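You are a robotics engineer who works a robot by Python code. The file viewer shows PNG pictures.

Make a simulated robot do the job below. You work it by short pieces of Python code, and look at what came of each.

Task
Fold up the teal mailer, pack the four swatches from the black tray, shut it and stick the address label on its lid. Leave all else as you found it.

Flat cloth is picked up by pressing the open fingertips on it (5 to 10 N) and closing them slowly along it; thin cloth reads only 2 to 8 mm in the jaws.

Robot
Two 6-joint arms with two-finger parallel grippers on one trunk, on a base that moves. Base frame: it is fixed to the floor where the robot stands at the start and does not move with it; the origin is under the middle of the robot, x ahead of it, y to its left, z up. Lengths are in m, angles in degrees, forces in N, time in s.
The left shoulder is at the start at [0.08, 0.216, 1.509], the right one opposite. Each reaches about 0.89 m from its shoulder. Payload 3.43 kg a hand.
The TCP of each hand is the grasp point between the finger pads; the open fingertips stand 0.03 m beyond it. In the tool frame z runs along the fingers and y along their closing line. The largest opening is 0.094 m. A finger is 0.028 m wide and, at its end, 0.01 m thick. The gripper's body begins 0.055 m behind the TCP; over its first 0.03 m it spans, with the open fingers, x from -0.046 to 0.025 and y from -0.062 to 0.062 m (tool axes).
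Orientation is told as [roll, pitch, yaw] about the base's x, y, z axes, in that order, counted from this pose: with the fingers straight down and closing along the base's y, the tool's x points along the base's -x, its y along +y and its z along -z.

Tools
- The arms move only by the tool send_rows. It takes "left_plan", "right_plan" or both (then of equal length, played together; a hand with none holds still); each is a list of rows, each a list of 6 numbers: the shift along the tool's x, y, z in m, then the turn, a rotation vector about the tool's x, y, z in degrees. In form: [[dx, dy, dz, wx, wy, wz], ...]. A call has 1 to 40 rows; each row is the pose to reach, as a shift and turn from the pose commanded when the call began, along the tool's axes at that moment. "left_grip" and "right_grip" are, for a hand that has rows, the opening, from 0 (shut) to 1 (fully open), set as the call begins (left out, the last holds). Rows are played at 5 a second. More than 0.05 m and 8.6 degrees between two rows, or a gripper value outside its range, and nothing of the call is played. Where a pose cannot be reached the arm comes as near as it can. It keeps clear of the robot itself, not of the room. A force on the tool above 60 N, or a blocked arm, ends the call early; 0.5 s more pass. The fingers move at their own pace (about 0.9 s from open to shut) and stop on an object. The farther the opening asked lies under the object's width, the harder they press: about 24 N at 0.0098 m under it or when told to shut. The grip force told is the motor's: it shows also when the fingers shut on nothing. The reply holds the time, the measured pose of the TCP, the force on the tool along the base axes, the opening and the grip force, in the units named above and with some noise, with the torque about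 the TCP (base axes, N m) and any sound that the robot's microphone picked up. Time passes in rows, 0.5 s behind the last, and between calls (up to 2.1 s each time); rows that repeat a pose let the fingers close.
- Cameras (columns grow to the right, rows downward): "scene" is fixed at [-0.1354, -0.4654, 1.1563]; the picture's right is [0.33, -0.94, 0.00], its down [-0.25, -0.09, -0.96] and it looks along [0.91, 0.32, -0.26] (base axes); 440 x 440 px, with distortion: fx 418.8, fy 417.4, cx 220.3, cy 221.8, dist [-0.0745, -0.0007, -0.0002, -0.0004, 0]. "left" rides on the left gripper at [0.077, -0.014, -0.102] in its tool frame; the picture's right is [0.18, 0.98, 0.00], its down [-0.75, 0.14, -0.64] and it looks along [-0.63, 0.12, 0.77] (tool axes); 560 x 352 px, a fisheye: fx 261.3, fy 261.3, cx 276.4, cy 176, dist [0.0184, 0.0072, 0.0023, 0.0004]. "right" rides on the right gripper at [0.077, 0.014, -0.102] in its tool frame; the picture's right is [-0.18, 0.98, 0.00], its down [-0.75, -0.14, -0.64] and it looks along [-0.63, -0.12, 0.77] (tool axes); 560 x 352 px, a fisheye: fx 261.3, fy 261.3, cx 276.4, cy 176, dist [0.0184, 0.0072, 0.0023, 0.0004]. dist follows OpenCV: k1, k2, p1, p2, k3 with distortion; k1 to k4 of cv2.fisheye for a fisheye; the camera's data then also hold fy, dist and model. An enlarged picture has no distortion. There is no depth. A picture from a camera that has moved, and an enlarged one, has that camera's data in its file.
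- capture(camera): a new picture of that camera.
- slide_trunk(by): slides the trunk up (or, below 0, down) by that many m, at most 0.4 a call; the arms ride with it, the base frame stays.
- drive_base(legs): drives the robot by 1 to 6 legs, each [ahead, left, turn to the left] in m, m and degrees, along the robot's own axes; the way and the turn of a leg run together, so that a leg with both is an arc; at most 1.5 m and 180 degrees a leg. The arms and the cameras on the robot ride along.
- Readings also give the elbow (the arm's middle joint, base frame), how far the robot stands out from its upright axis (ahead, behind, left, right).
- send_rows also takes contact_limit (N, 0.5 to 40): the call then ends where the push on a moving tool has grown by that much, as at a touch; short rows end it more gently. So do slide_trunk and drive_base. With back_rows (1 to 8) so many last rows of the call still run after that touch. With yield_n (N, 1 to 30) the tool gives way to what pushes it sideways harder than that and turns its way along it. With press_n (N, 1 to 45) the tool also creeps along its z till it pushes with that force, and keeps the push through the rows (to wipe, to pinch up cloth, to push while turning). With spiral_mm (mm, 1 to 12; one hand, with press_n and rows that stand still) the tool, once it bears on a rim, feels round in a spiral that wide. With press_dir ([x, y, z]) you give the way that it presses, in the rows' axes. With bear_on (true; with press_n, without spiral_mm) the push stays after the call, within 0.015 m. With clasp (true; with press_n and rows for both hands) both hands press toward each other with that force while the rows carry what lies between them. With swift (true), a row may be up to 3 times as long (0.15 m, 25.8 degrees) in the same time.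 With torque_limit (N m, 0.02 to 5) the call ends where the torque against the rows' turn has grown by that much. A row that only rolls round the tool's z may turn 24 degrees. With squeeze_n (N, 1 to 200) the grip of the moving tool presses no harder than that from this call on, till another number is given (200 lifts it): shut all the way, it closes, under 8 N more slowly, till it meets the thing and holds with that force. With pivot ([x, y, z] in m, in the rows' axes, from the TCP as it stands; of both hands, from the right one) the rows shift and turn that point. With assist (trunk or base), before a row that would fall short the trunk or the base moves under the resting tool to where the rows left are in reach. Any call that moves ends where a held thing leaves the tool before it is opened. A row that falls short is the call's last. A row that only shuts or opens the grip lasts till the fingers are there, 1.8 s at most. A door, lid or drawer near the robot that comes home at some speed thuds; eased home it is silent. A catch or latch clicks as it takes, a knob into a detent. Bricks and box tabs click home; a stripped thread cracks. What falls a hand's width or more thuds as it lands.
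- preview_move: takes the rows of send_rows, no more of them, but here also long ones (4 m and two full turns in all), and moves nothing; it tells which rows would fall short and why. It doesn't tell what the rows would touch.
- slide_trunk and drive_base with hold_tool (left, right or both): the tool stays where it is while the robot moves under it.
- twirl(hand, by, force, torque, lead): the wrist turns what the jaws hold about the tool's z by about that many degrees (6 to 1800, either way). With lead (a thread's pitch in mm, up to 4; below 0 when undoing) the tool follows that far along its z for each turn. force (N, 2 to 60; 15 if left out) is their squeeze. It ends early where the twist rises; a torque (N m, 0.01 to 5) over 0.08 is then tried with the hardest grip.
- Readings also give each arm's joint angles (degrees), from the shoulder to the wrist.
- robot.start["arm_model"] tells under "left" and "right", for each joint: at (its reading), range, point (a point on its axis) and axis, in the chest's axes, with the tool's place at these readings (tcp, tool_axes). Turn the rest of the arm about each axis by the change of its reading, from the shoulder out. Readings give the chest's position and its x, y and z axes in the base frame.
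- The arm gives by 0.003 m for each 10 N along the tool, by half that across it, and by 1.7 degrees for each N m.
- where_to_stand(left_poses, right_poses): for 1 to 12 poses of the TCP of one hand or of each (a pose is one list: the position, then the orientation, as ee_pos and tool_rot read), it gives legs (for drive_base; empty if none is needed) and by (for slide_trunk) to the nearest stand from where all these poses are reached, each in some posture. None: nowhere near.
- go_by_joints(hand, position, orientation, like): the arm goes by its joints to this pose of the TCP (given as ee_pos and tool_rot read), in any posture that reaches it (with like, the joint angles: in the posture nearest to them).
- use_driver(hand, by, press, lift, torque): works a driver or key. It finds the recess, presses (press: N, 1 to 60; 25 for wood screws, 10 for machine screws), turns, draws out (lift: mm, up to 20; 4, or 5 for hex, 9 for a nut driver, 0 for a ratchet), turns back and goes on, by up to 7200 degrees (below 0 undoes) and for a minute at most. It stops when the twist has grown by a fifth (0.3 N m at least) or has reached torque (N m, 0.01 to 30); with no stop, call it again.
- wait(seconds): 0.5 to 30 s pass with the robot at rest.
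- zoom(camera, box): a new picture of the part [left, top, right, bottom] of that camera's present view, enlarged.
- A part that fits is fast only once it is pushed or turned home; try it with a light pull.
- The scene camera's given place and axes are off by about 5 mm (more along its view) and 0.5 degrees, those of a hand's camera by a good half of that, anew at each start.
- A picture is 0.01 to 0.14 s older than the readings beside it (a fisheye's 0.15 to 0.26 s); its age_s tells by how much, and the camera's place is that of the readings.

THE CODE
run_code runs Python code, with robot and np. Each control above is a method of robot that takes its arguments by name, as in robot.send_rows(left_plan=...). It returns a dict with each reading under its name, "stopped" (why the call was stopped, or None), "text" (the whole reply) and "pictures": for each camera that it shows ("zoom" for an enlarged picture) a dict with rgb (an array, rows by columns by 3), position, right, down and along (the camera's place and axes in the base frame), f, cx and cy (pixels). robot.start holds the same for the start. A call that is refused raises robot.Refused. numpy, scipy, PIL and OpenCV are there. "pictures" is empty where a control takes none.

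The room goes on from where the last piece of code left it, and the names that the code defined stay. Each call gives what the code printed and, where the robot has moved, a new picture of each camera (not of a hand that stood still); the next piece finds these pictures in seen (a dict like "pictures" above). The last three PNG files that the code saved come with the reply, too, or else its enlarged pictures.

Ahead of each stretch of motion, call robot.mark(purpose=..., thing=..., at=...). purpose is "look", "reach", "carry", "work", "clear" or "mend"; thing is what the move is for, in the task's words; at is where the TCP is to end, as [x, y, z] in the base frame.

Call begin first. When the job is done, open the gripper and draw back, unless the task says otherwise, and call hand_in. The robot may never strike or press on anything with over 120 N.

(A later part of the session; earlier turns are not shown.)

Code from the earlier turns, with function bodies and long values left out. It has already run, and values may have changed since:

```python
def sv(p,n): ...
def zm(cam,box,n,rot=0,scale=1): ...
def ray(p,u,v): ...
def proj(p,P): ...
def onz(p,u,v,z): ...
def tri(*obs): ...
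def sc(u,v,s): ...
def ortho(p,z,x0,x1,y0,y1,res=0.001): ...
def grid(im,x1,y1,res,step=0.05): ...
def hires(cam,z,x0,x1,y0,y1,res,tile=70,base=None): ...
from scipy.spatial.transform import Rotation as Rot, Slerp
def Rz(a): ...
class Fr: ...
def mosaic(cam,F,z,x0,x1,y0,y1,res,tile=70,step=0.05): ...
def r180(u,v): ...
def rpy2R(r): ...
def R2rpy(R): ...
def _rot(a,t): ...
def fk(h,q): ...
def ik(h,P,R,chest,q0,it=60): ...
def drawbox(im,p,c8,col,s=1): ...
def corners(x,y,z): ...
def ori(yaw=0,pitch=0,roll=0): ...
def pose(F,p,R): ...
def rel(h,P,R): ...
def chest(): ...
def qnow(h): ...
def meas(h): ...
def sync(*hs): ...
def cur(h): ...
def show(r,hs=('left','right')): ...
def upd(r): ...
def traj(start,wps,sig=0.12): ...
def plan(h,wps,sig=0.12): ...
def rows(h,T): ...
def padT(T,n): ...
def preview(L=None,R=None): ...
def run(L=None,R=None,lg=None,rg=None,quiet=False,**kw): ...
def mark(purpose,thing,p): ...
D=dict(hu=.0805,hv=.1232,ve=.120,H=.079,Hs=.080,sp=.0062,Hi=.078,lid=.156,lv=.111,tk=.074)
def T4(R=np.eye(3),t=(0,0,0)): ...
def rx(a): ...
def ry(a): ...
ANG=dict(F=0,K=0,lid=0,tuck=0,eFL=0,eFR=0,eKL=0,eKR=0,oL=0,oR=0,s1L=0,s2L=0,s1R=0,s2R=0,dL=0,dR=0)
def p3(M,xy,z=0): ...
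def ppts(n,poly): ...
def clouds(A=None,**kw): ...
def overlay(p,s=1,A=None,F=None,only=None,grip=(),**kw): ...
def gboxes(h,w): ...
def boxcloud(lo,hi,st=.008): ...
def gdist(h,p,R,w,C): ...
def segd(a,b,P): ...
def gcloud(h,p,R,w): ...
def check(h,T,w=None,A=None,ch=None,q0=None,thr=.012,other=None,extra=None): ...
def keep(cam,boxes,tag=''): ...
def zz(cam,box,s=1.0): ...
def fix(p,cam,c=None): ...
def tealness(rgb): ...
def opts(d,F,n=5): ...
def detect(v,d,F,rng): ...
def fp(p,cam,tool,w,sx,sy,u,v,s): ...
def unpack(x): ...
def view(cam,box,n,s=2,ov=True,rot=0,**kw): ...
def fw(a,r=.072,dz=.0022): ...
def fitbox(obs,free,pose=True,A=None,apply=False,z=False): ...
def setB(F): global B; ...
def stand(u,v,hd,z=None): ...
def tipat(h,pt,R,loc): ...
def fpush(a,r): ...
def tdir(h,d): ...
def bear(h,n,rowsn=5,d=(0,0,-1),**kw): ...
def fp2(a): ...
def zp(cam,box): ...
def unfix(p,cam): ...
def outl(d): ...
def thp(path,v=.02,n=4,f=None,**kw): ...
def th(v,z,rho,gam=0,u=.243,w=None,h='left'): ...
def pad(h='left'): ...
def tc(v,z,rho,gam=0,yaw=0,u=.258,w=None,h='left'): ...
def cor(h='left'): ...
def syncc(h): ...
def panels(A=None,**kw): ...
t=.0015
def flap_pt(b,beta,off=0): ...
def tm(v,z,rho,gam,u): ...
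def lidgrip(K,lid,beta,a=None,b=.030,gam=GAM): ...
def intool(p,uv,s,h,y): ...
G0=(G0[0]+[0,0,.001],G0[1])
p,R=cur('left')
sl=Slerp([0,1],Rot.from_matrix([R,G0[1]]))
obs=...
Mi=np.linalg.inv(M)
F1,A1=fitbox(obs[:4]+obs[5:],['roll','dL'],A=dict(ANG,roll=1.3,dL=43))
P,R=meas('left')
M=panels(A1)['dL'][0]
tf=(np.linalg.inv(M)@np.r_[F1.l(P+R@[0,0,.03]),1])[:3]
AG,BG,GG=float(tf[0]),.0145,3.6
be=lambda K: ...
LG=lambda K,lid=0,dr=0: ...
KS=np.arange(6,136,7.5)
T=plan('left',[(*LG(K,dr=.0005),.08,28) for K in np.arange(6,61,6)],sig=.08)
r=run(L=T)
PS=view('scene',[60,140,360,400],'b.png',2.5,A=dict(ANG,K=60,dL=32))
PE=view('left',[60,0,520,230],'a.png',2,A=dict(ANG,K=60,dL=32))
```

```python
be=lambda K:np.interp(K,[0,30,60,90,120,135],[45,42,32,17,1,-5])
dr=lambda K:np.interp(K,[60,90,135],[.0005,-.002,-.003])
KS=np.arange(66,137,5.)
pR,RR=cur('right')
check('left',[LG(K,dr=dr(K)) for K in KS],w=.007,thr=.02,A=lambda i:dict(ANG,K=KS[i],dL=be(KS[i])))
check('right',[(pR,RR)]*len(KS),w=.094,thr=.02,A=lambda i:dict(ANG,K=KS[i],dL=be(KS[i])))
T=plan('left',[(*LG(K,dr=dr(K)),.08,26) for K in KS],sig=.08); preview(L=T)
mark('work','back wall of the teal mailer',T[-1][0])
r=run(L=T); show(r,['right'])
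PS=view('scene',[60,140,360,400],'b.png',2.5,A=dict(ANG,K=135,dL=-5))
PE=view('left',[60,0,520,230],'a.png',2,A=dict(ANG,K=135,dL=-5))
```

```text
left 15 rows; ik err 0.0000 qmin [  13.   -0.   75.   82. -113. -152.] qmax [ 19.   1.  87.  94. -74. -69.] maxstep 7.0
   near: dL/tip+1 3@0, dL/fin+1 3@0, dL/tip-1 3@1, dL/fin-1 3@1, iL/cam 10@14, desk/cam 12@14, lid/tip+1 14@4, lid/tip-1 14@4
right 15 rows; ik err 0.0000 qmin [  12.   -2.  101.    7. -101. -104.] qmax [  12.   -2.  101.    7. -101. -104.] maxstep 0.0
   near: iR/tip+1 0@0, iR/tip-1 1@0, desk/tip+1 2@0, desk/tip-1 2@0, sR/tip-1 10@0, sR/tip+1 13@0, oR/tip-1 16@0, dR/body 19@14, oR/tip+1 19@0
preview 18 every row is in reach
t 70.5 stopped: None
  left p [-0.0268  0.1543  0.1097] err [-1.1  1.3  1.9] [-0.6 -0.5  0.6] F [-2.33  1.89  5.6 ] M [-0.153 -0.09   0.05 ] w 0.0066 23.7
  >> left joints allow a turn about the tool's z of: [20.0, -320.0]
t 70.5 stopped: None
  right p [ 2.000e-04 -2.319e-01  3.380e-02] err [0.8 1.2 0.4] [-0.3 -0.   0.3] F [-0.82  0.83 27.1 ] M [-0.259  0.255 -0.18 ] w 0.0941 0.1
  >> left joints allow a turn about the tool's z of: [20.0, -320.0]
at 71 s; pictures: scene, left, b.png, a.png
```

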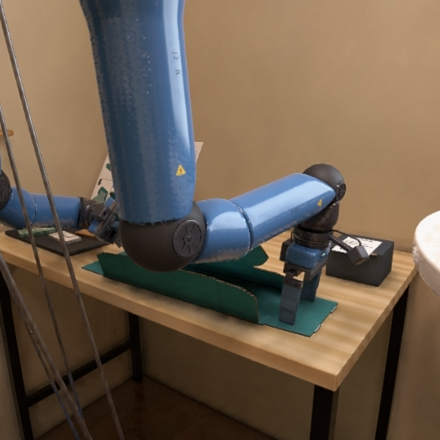

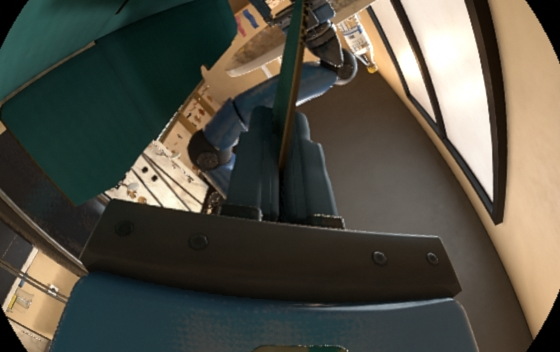

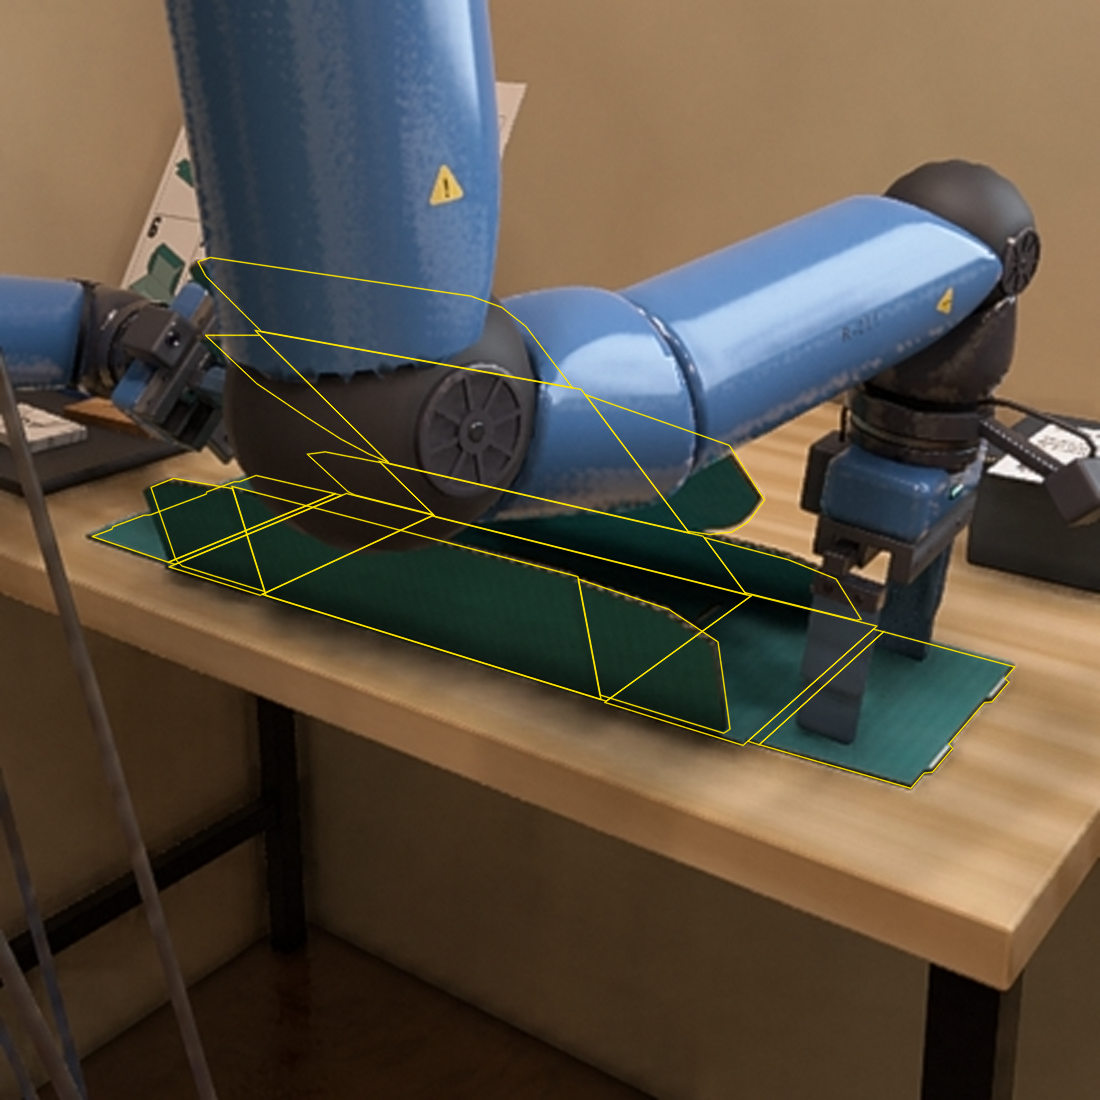

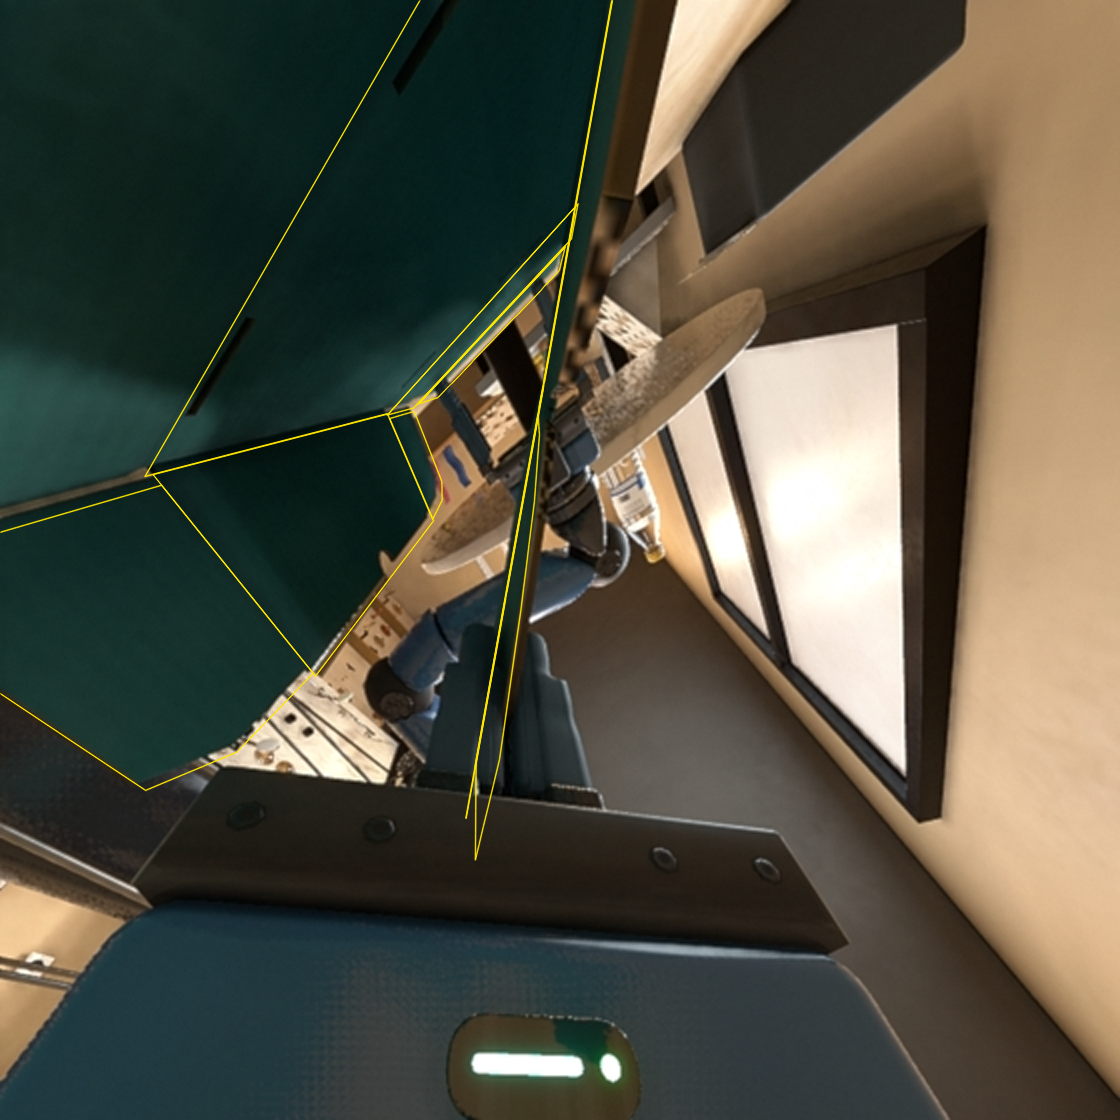

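```python
be=lambda K:np.interp(K,[70,90,120,135],[12,10,1,-5])
KS=np.arange(130,73,-7.)
T=plan('left',[(*LG(K,dr=-.001),.1,34) for K in KS],sig=.08)
check('left',[LG(K) for K in KS],w=.007,thr=.02,A=lambda i:dict(ANG,K=KS[i],dL=be(KS[i]))); preview(L=T)
mark('work','back wall of the teal mailer',T[-1][0])
r=run(L=T+[T[-1]])
p,R=cur('left')
mark('clear','back wall of the teal mailer',p-R[:,2]*.07)
r=run(L=[(p,R)]+plan('left',[(p-R[:,2]*.07,R,.08)],sig=.1),lg=.5)
PS=view('scene',[60,120,360,400],'b.png',2.5,A=dict(ANG,K=70,dL=5))
PE=view('left',[60,0,520,230],'a.png',2,A=dict(ANG,K=70,dL=5))
```

```text
left 9 rows; ik err 0.0000 qmin [  15.    0.   71.   85. -112. -144.] qmax [ 19.  10.  76.  93. -92. -84.] maxstep 8.0
   near: dL/fin+1 3@2, dL/tip+1 3@2, dL/tip-1 3@1, dL/fin-1 3@1, iL/cam 14@0, lid/tip+1 14@6, lid/tip-1 14@7, desk/cam 15@0
preview 11 every row is in reach
t 73.3 stopped: None
  left p [0.1132 0.1527 0.1495] err [1.3 0.4 0.3] [0.1 0.1 0.5] F [-1.09  0.24 -1.  ] M [ 0.124  0.082 -0.04 ] w 0.0066 23.9
  >> left joints allow a turn about the tool's z of: [80.0, -250.0]
t 75.8 stopped: None
  left p [0.0975 0.2229 0.1492] err [0.4 2.2 0.4] [0.  0.1 0.9] F [ 0.53 -0.07 -0.7 ] M [0.029 0.007 0.   ] w 0.0467 0.1
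  >> left joints allow a turn about the tool's z of: [80.0, -250.0]
at 76 s; pictures: scene, left, b.png, a.png
```

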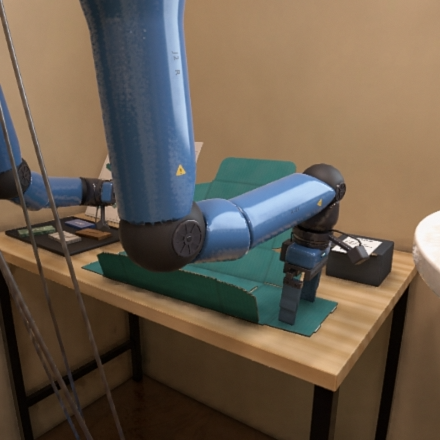

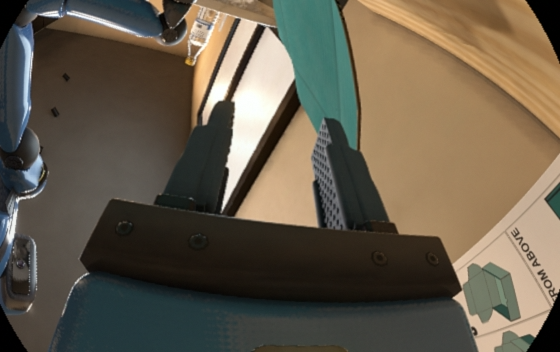

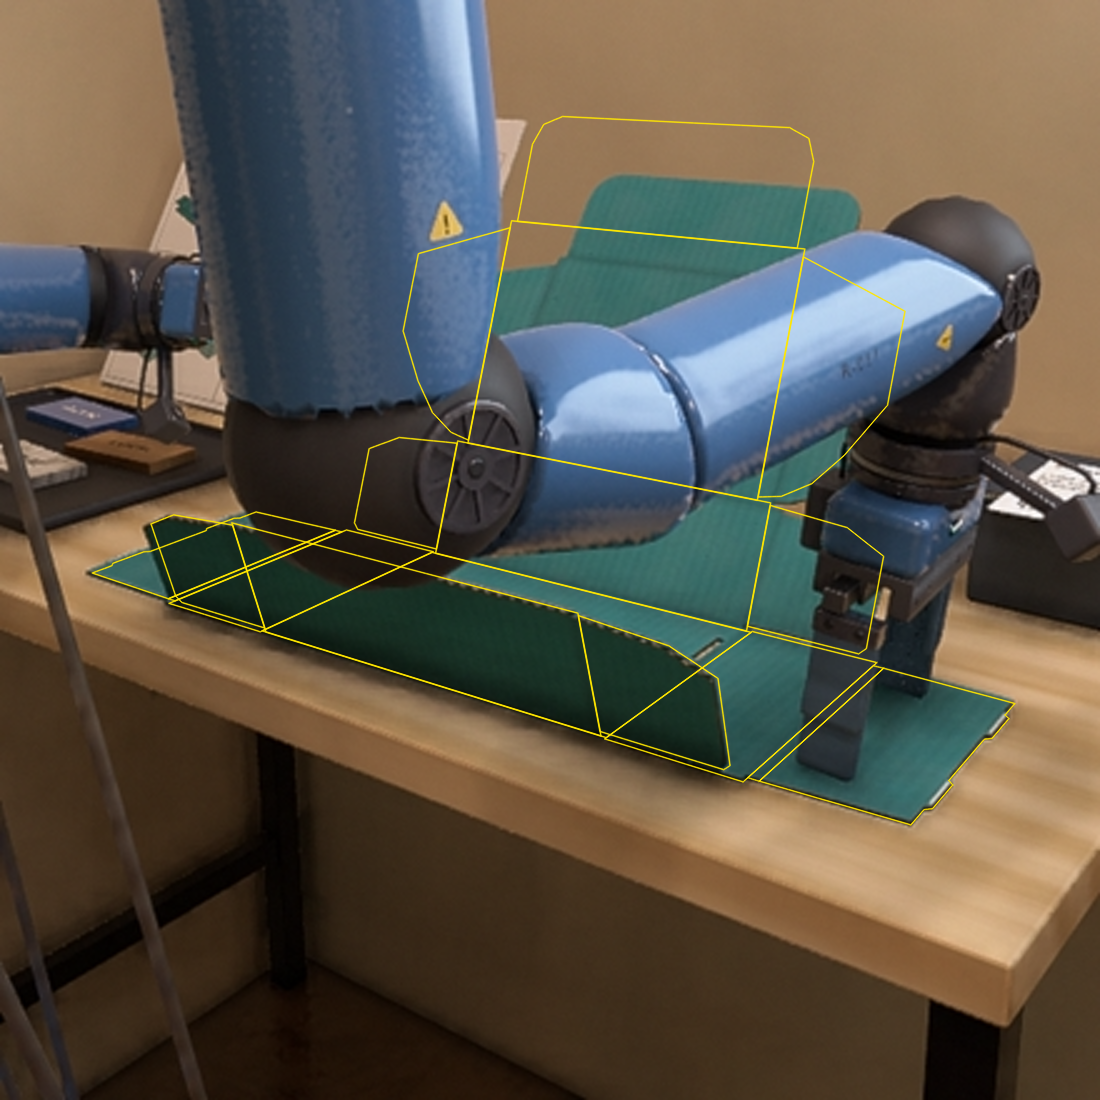

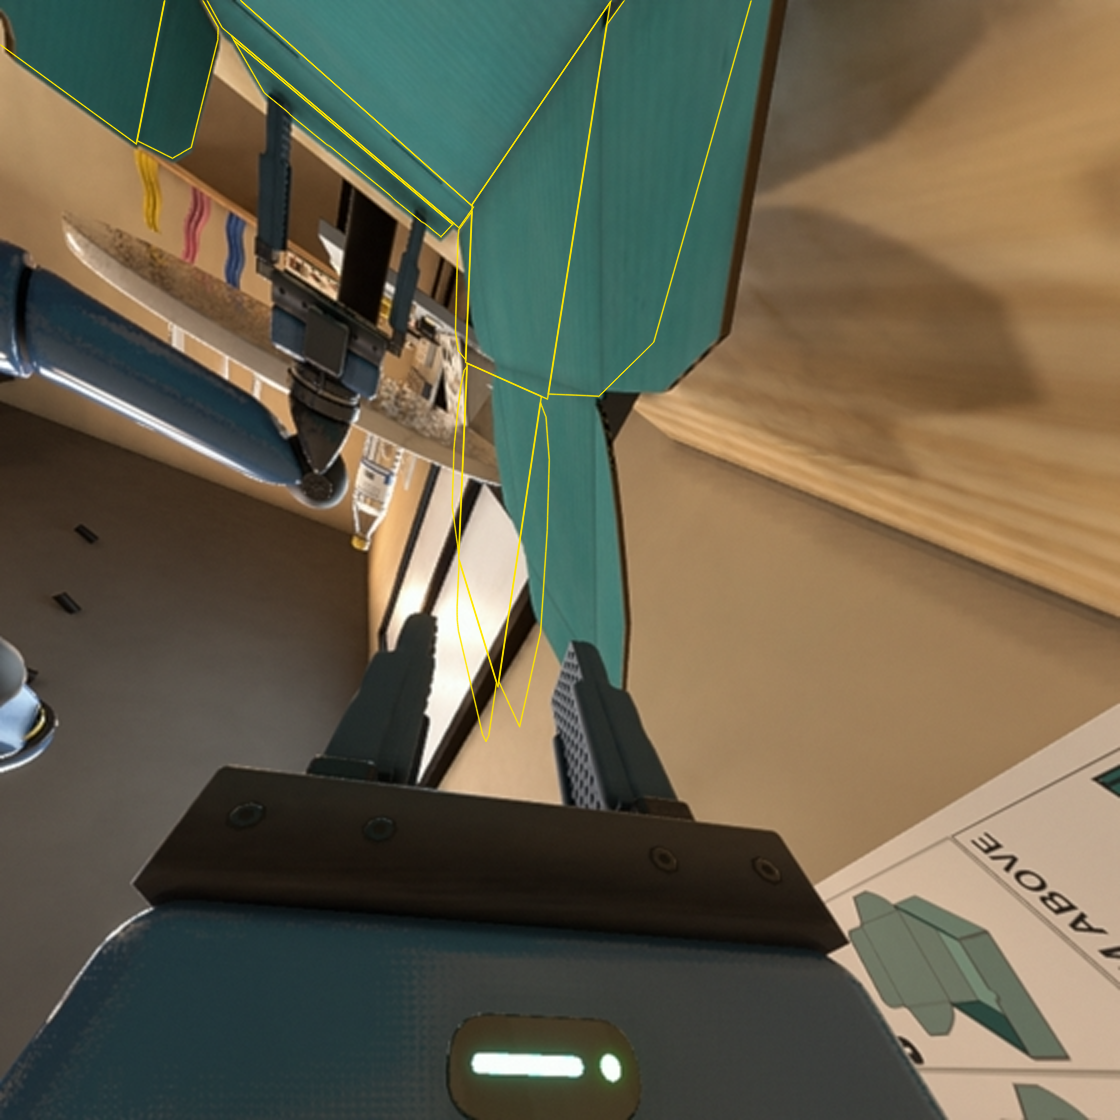

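```python
obs=[(PE,2,'eKL',(.0598,.0739),(730,337)),(PE,2,'eKL',(.0716,.050),(670,388)),(PE,2,'base',(D['hu'],-D['ve'],t),(472,207)),(PE,2,'F',(-D['H'],-D['ve']),(138,146)),
 (PS,2.5,'iL',(-D['iw'],D['Hi'],t),(85,573)),(PS,2.5,'iR',(-D['iw'],-D['Hi'],t),(911,821)),(PS,2.5,'iR',(D['iw'],-D['Hi'],t),(1014,701)),(PS,2.5,'F',(-D['H'],-D['ve']),(579,613)),
 (PS,2.5,'tuck',((D['tk'],0),(D['tk'],.05)),(730,182)),(PS,2.5,'lid',(D['lid'],D['lv']),(556,261)),(PE,2,'dL',(.0676,D['du']),(629,620))]
F1,A1=fitbox(obs,['K','lid','F','dL'],A=dict(ANG,K=58,dL=5),apply=True)
sv(overlay(PE,2),'a.png'); sv(overlay(PS,2.5),'b.png')
```

```text
shift [-1.7  0.9] yaw 0.69 {'K': np.float64(49.6), 'lid': np.float64(3.2), 'F': np.float64(74.8), 'dL': np.float64(10.3)} res [-0.5 -1.7  0.7 -0.9 -0.7 -0.1 -0.2 -0.1  0.1 -0.2  0.5 -0.6 -0.7 -1.3
 -0.3 -0.5 -0.2  1.2 -0.9  0.1  0.7]
at 76 s; pictures: a.png, b.png
```

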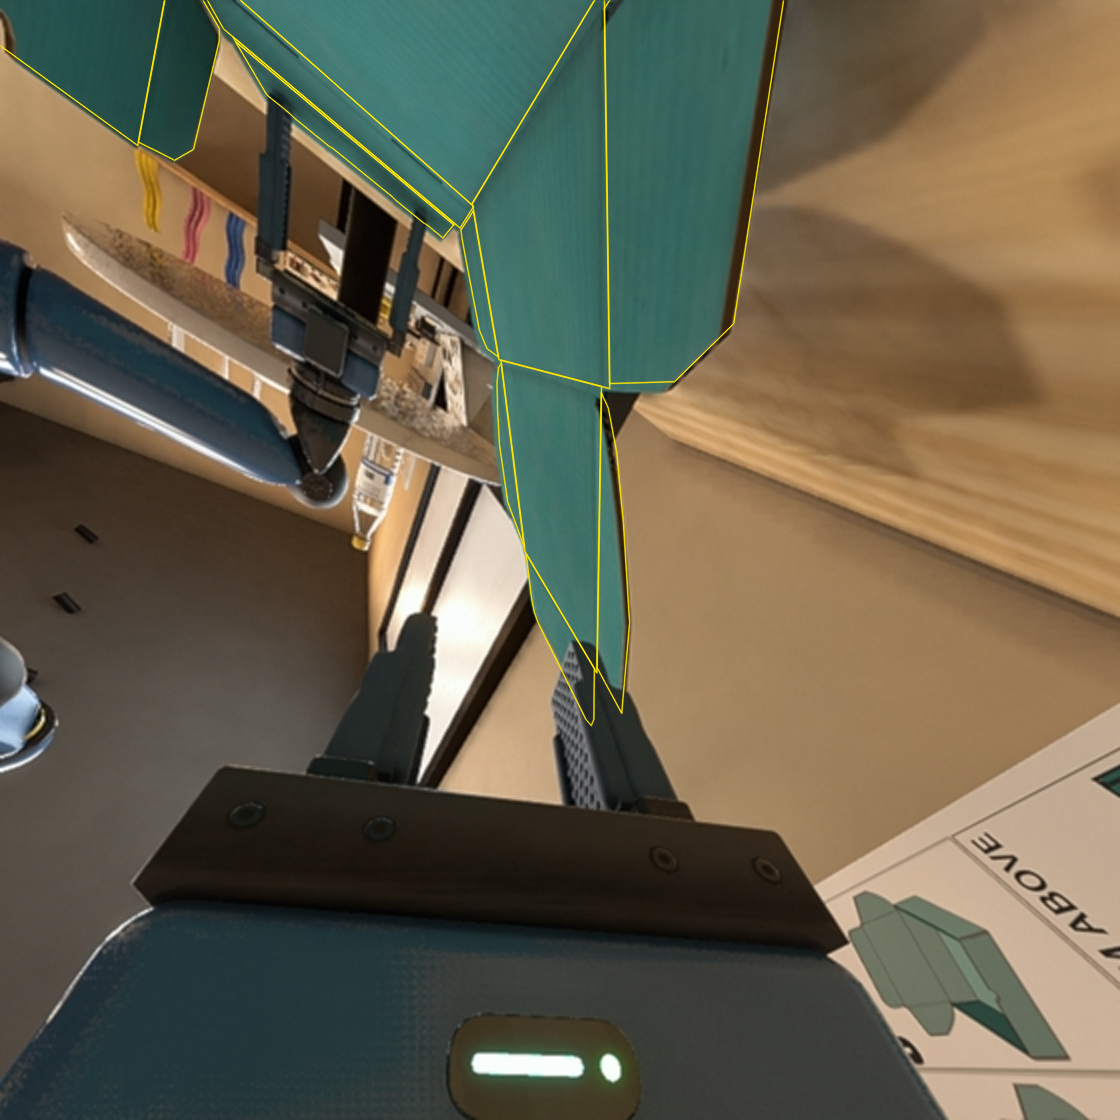

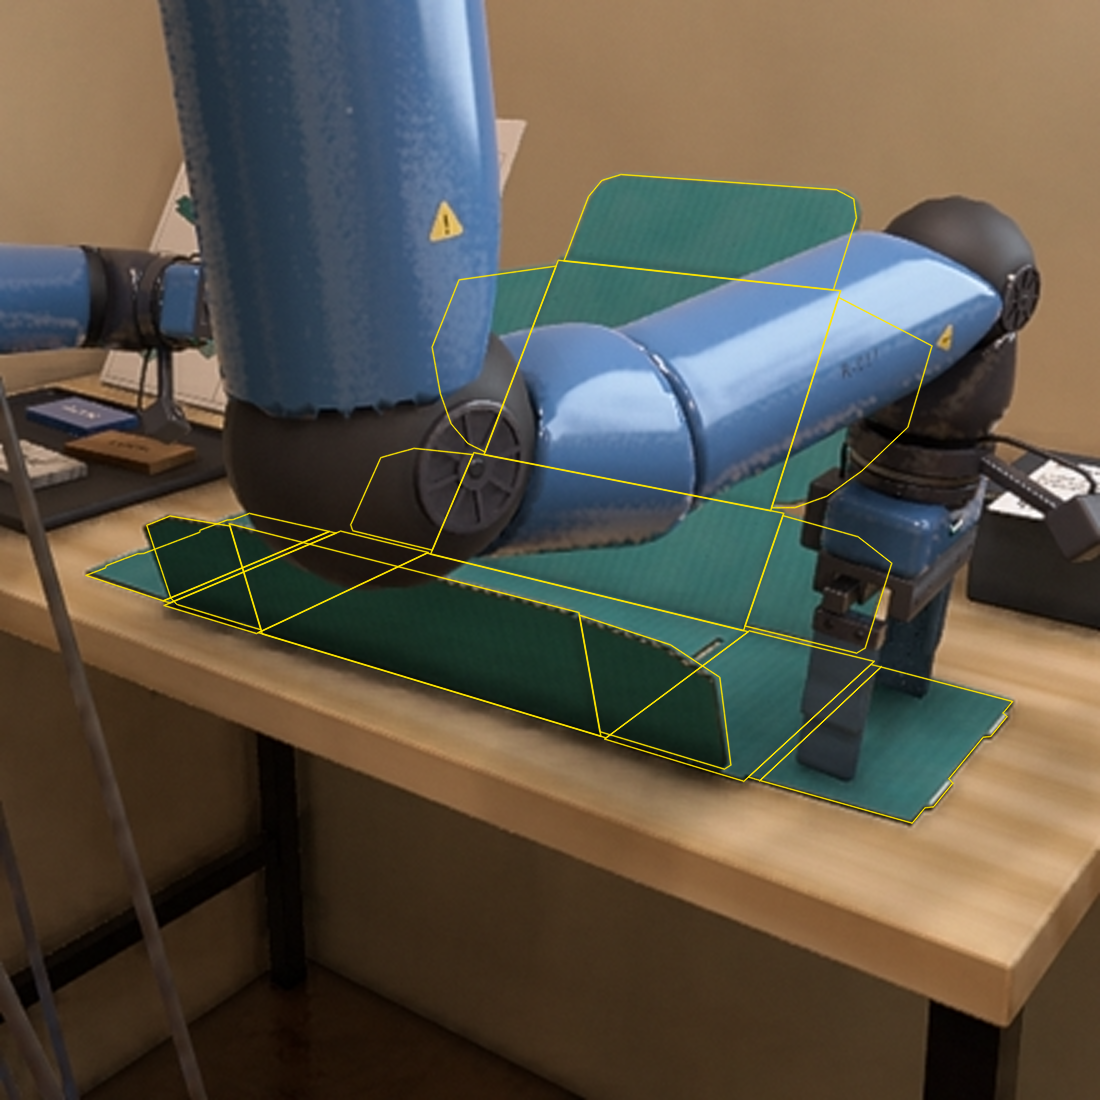

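```python
def eg(name,th_,e,a,b,psi,off=0,flip=False):
    "tip of the jaws at (a,b) on an ear, jaws square to it; camera on the outer/low side"
    s=-1 if name[1]=='F' else 1; g=1 if name[2]=='L' else -1
    M=panels(ANG,**{name[1]:th_,name:e})[name][0]; c,sn=np.cos(np.radians(psi)),np.sin(np.radians(psi))
    z=-np.array([s*c,g*sn,0]); x=np.array([-s*sn,g*c,0])*(-1 if flip else 1); R=M[:3,:3]@np.stack([x,np.cross(z,x),z],1)
    return tipat('left',p3(M,np.array([[s*a,g*b]]),off)[0],R,[0,0,.03]),R
sync('left'); TH=50.
ps=52; pre=eg('eKL',TH,0,.042+.052*np.cos(np.radians(ps)),.042+.052*np.sin(np.radians(ps)),ps)
TA=plan('left',[(*pre,.12,35),(*eg('eKL',TH,0,.042,.042,ps),.07)],sig=.1)
q=check('left',TA,w=.03,thr=.018)
ES=np.arange(0,136,7.5); PSI=lambda e:np.interp(e,[0,30,100],[52,50,26]); AA=lambda e:np.interp(e,[0,100],[.042,.034])
TS=[eg('eKL',TH,e,AA(e),.042,PSI(e)) for e in ES]
q=check('left',TS,w=.012,thr=.018,q0=q,A=lambda i:dict(ANG,eKL=ES[i]))
TT=np.linspace(0,1,8); TU=[eg('eKL',TH+k*42.5,135-25*k,.034,.042,26) for k in TT]
q=check('left',TU,w=.007,thr=.018,q0=q,A=lambda i:dict(ANG,K=TH+TT[i]*42.5,eKL=135-25*TT[i]))
preview(L=TA[::2]+TS+TU)
```

```text
left 13 rows; ik err 0.0127 qmin [  12.   12.    6.   44. -110.  -93.] qmax [ 26.  48.  68.  86. -98. -81.] maxstep 24.0
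   near: desk/tip+1 10@12, tray/cam 11@12, eKL/tip+1 15@11, eKL/fin+1 15@12, eKL/tip-1 15@12, eKL/fin-1 15@12
left 19 rows; ik err 1.4141 qmin [ -10.   46.    2.   46. -115. -172.] qmax [ 12. 124.   8. 136. -45. -92.] maxstep 90.0
   near: lid/body -7@18, lid/body2 -0@18, eKL/fin+1 6@0, eKL/tip+1 6@0, eKL/fin-1 6@18, eKL/tip-1 6@18, tray/cam 11@0, K/tip-1 11@18, K/fin-1 15@18, lid/wrist 15@18, desk/tip+1 16@0
left 8 rows; ik err 1.3223 qmin [ -11.  124.    2.   61. -115. -172.] qmax [   6.  124.    2.   74.  -62. -172.] maxstep 53.0
   near: lid/body -7@0, lid/body2 -1@0, eKL/tip+1 3@4, eKL/tip-1 3@7, eKL/fin-1 3@7, eKL/fin+1 3@4, F/cam 9@7, K/tip-1 12@0, lid/wrist 14@0, K/fin-1 16@0
preview 34 left hand would fall short: row 5, 6, 7, 8, 22, 23, 24, 25, 26, 27 (row 5: the arm is stretched; short by 0.009 m and 4.0 degrees; another posture of the arm reaches the last pose; with assist the robot looks for a place from which the rows are in reach)
at 76 s; pictures: scene
```

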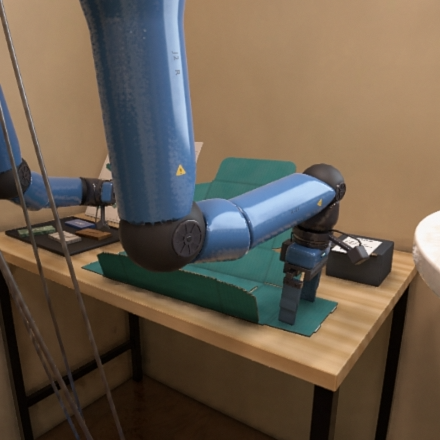

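```python
def gboxes(h,w):
    s=-1 if h=='left' else 1;L=[]
    for g in (1,-1):
        L.append(('tip%+d'%g,[-.0135,.0135],sorted([g*w/2,g*(w/2+.010)]),[.004,.03]))
        L.append(('fin%+d'%g,[-.014,.014],sorted([g*w/2,g*(w/2+.016)]),[-.055,.004]))
    b=max(.052,w/2+.015)
    L+= [('body',[-.024,.025],[-b,b],[-.085,-.055]),('boss',[-.046,0],[-.022,.022],[-.112,-.055]),('body2',[-.025,.025],[-.05,.05],[-.11,-.085]),('wrist',[-.038,.038],[-.038,.038],[-.245,-.11]),('cam',[.058,.105],[s*.014-.02,s*.014+.02],[-.13,-.085])]
    return L
TH=78.;ps=56; c_,s_=np.cos(np.radians(ps)),np.sin(np.radians(ps)); a0,b0=.038,.034
pre=eg('eKL',TH,0,a0+.056*c_,b0+.056*s_,ps,off=-.008)
TA=plan('left',[(*pre,.1,35),(*eg('eKL',TH,0,a0,b0,ps,off=-.002),.07)],sig=.1)
q=check('left',TA,w=.085,thr=.018)
ES=np.arange(0,134,7.)
TS=[eg('eKL',TH,e,a0,b0,ps) for e in ES]
q=check('left',TS,w=.007,thr=.018,q0=q,A=lambda i:dict(ANG,K=TH,eKL=ES[i]))
TV=[eg('eKL',TH,122,a0+(.03-a0)*k,b0+(.046-b0)*k,ps+(25-ps)*k) for k in np.linspace(0,1,6)]
q=check('left',TV,w=.013,thr=.018,q0=q,A=dict(ANG,K=TH,eKL=122))
TT=np.linspace(0,1,4); TU=[eg('eKL',TH+k*(92.5-TH),122-10*k,.03,.046,25) for k in TT]
q=check('left',TU,w=.007,thr=.025,q0=q,A=lambda i:dict(ANG,F=90,K=TH+TT[i]*(92.5-TH),eKL=122-10*TT[i]))
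preview(L=TA[::2]+TS+TV+TU)
```

```text
left 12 rows; ik err 0.0000 qmin [  14.   12.   65.   53. -108.  -94.] qmax [  26.   19.   69.   86. -101.  -85.] maxstep 6.0
   near: eKL/tip+1 10@11, eKL/fin+1 10@11, tray/cam 12@11, desk/cam 15@11, desk/tip+1 17@11
left 20 rows; ik err 0.0001 qmin [ -45.  -20.   66.  -48. -102.  -94.] qmax [ 15.  16. 112.  54. -48.  83.] maxstep 18.0
   near: F/cam -14@14, eFL/cam -12@11, eKL/fin+1 3@11, eKL/fin-1 3@8, eKL/tip-1 3@8, eKL/tip+1 3@7, K/tip-1 10@19, tray/cam 12@0, desk/cam 16@0
left 6 rows; ik err 0.0001 qmin [ -45.   -0.   93.  -46. -101.   61.] qmax [-31.   6.  97. -16. -88.  75.] maxstep 6.0
   near: F/cam 1@0, eKL/tip+1 6@4, eKL/fin+1 6@4, eKL/fin-1 6@3, eKL/tip-1 6@3, K/tip-1 14@0
left 4 rows; ik err 0.0000 qmin [ -35.   -6.   97.  -23. -101.   59.] qmax [-31.   6. 105. -16. -84.  61.] maxstep 6.0
   near: eKL/fin+1 3@1, eKL/tip+1 3@1, eKL/fin-1 3@0, eKL/tip-1 3@0, F/cam 9@3, lid/boss 20@0, lid/body 21@0, K/tip-1 22@0, base/tip+1 22@3, base/tip-1 22@3, desk/tip+1 23@3, desk/tip-1 24@3
preview 36 every row is in reach
at 76 s; pictures: scene
```

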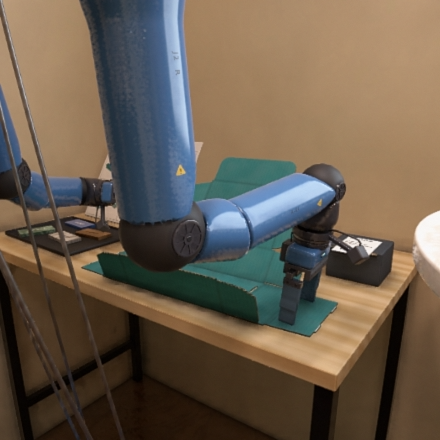

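```python
ac,bc=.0545,.058
def eh(name,th_,e,psi,off=0,back=0,**k):
    c_,s_=np.cos(np.radians(psi)),np.sin(np.radians(psi)); return eg(name,th_,e,ac+(back-.035)*c_,bc+(back-.035)*s_,psi,off,**k)
PSI=lambda e:np.interp(e,[0,14,66,133],[56,54,23,23])
TA=plan('left',[(*eh('eKL',TH,0,56,-.008,.062),.1,35),(*eh('eKL',TH,0,56,-.002),.07)],sig=.1)
q=check('left',TA,w=.085,thr=.018)
TS=[eh('eKL',TH,e,PSI(e)) for e in ES]
q=check('left',TS,w=.007,thr=.018,q0=q,A=lambda i:dict(ANG,K=TH,eKL=ES[i]))
TU=[eh('eKL',TH+k*(92.5-TH),133-21*k,23) for k in TT]
q=check('left',TU,w=.007,thr=.02,q0=q,A=lambda i:dict(ANG,F=90,K=TH+TT[i]*(92.5-TH),eKL=133-21*TT[i]))
preview(L=TA+TS+TU)
mark('reach','back left ear of the teal mailer',TA[-1][0])
r=run(L=TA,lg=.9)
r=run(L=[eh('eKL',TH,0,56)]*2,lg=.05)
PE=view('left',[60,0,520,230],'a.png',2,A=dict(ANG,K=TH))
PS=view('scene',[60,120,360,400],'b.png',2.5,A=dict(ANG,K=TH))
```

```text
left 12 rows; ik err 0.0000 qmin [  13.   12.   65.   53. -108.  -94.] qmax [  26.   19.   69.   86. -101.  -85.] maxstep 6.0
   near: eKL/fin+1 10@11, eKL/tip+1 11@11, desk/cam 12@11, tray/cam 12@7, desk/tip+1 14@11
left 20 rows; ik err 0.0000 qmin [ -31.   -5.   66.  -16. -104.  -94.] qmax [ 13.  16. 107.  54. -84.  72.] maxstep 11.0
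   near: eKL/fin+1 3@7, eKL/tip+1 3@7, eKL/fin-1 3@10, eKL/tip-1 3@10, lid/body 4@19, dL/boss 8@6, lid/boss 9@19, lid/body2 11@19, tray/cam 12@0, desk/cam 13@0, K/tip-1 14@19, lid/wrist 16@19, K/fin-1 17@19
left 4 rows; ik err 0.0000 qmin [ -34.   -5.   90.  -21. -104.   58.] qmax [-31.  10. 104. -16. -84.  72.] maxstep 7.0
   near: eKL/fin-1 3@2, eKL/tip-1 3@2, eKL/fin+1 3@3, eKL/tip+1 3@3, lid/body 4@0, F/cam 5@3, lid/boss 9@0, lid/body2 11@0, K/tip-1 14@0, base/tip+1 15@3, base/tip-1 15@3, lid/wrist 16@0, desk/tip+1 16@3, desk/tip-1 16@3, K/fin-1 17@0, oL/tip+1 19@3
preview 36 every row is in reach
t 78.4 stopped: None
  left p [0.0919 0.1707 0.052 ] err [ 0.4 -0.7  0.4] [-0.  -0.  -0.3] F [ 0.92 -0.4   0.9 ] M [-0.014  0.017  0.02 ] w 0.0847 0.0
  >> left joints allow a turn about the tool's z of: [70.0, -260.0]
t 79.9 stopped: None
  left p [0.0905 0.1731 0.0516] err [ 0.9  1.7 -0.4] [-0.  -0.3 -0.1] F [ 1.53  2.21 -0.4 ] M [ 0.033 -0.054  0.08 ] w 0.0075 5.0
  >> left joints allow a turn about the tool's z of: [70.0, -260.0]
at 80 s; pictures: scene, left, a.png, b.png
```

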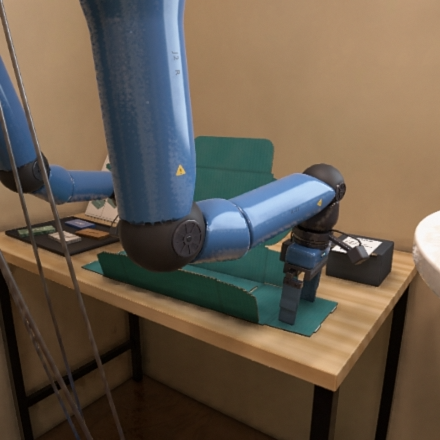

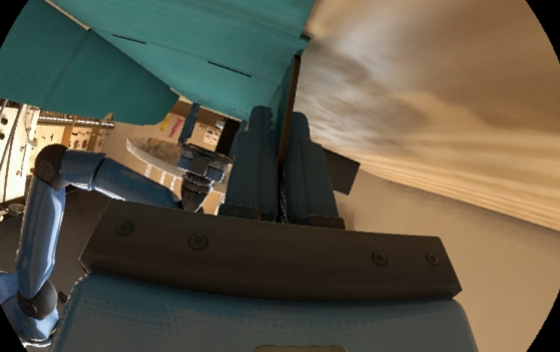

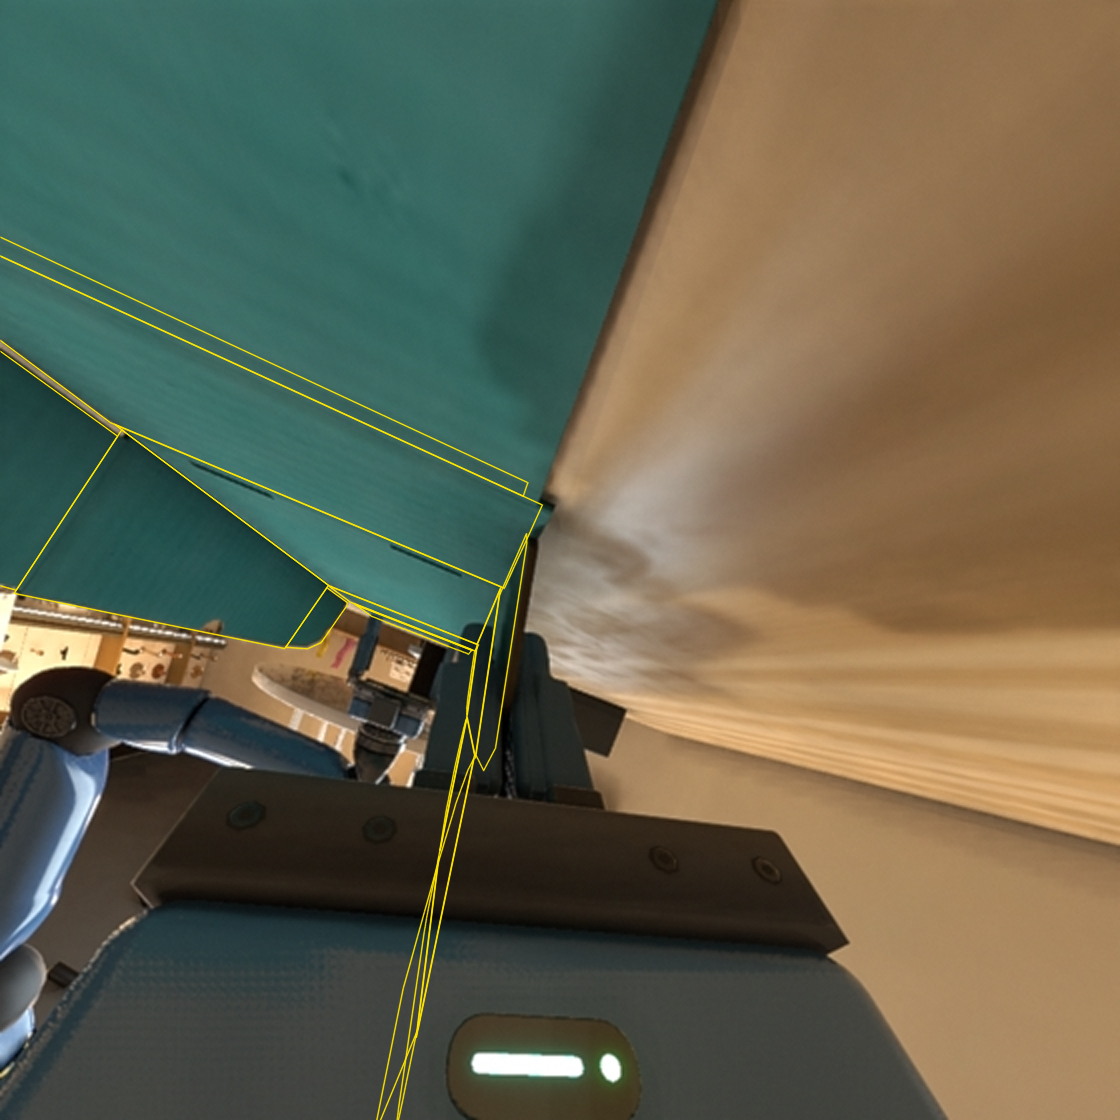

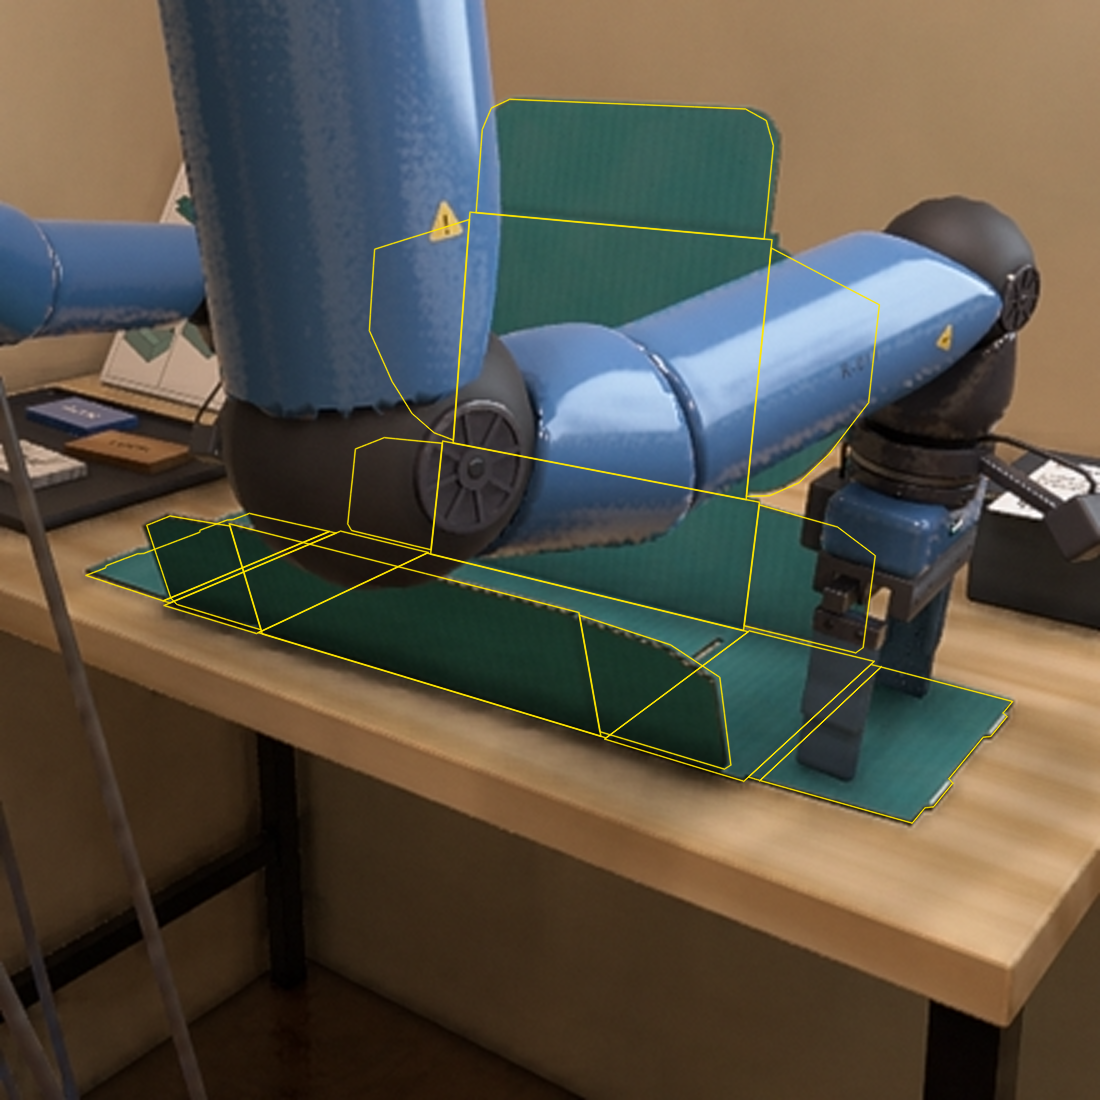

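```python
T=plan('left',[(*x_,.08,38) for x_ in TS[1:]],sig=.08)
mark('work','back left ear of the teal mailer',T[-1][0])
r=run(L=T); show(r,['right'])
PE=view('left',[60,0,520,230],'a.png',2,A=dict(ANG,K=TH,eKL=133))
PS=view('scene',[60,120,360,400],'b.png',2.5,A=dict(ANG,K=TH,eKL=133))
```

```text
t 84.3 stopped: None
  left p [0.0475 0.0789 0.06  ] err [-1.6 -0.4  1.2] [ 0.1 -0.  -0.4] F [-0.21 -1.28 -0.1 ] M [ 0.105  0.035 -0.16 ] w 0.0079 6.8
  >> left joints allow a turn about the tool's z of: [240.0, -100.0]
t 84.3 stopped: None
  right p [-0.001  -0.2328  0.0338] err [0.7 1.2 0.4] [-0.1  0.1  0.4] F [-0.86  1.03 26.  ] M [-0.211  0.156 -0.14 ] w 0.0941 0.1
  >> left joints allow a turn about the tool's z of: [240.0, -100.0]
at 84 s; pictures: scene, left, a.png, b.png
```

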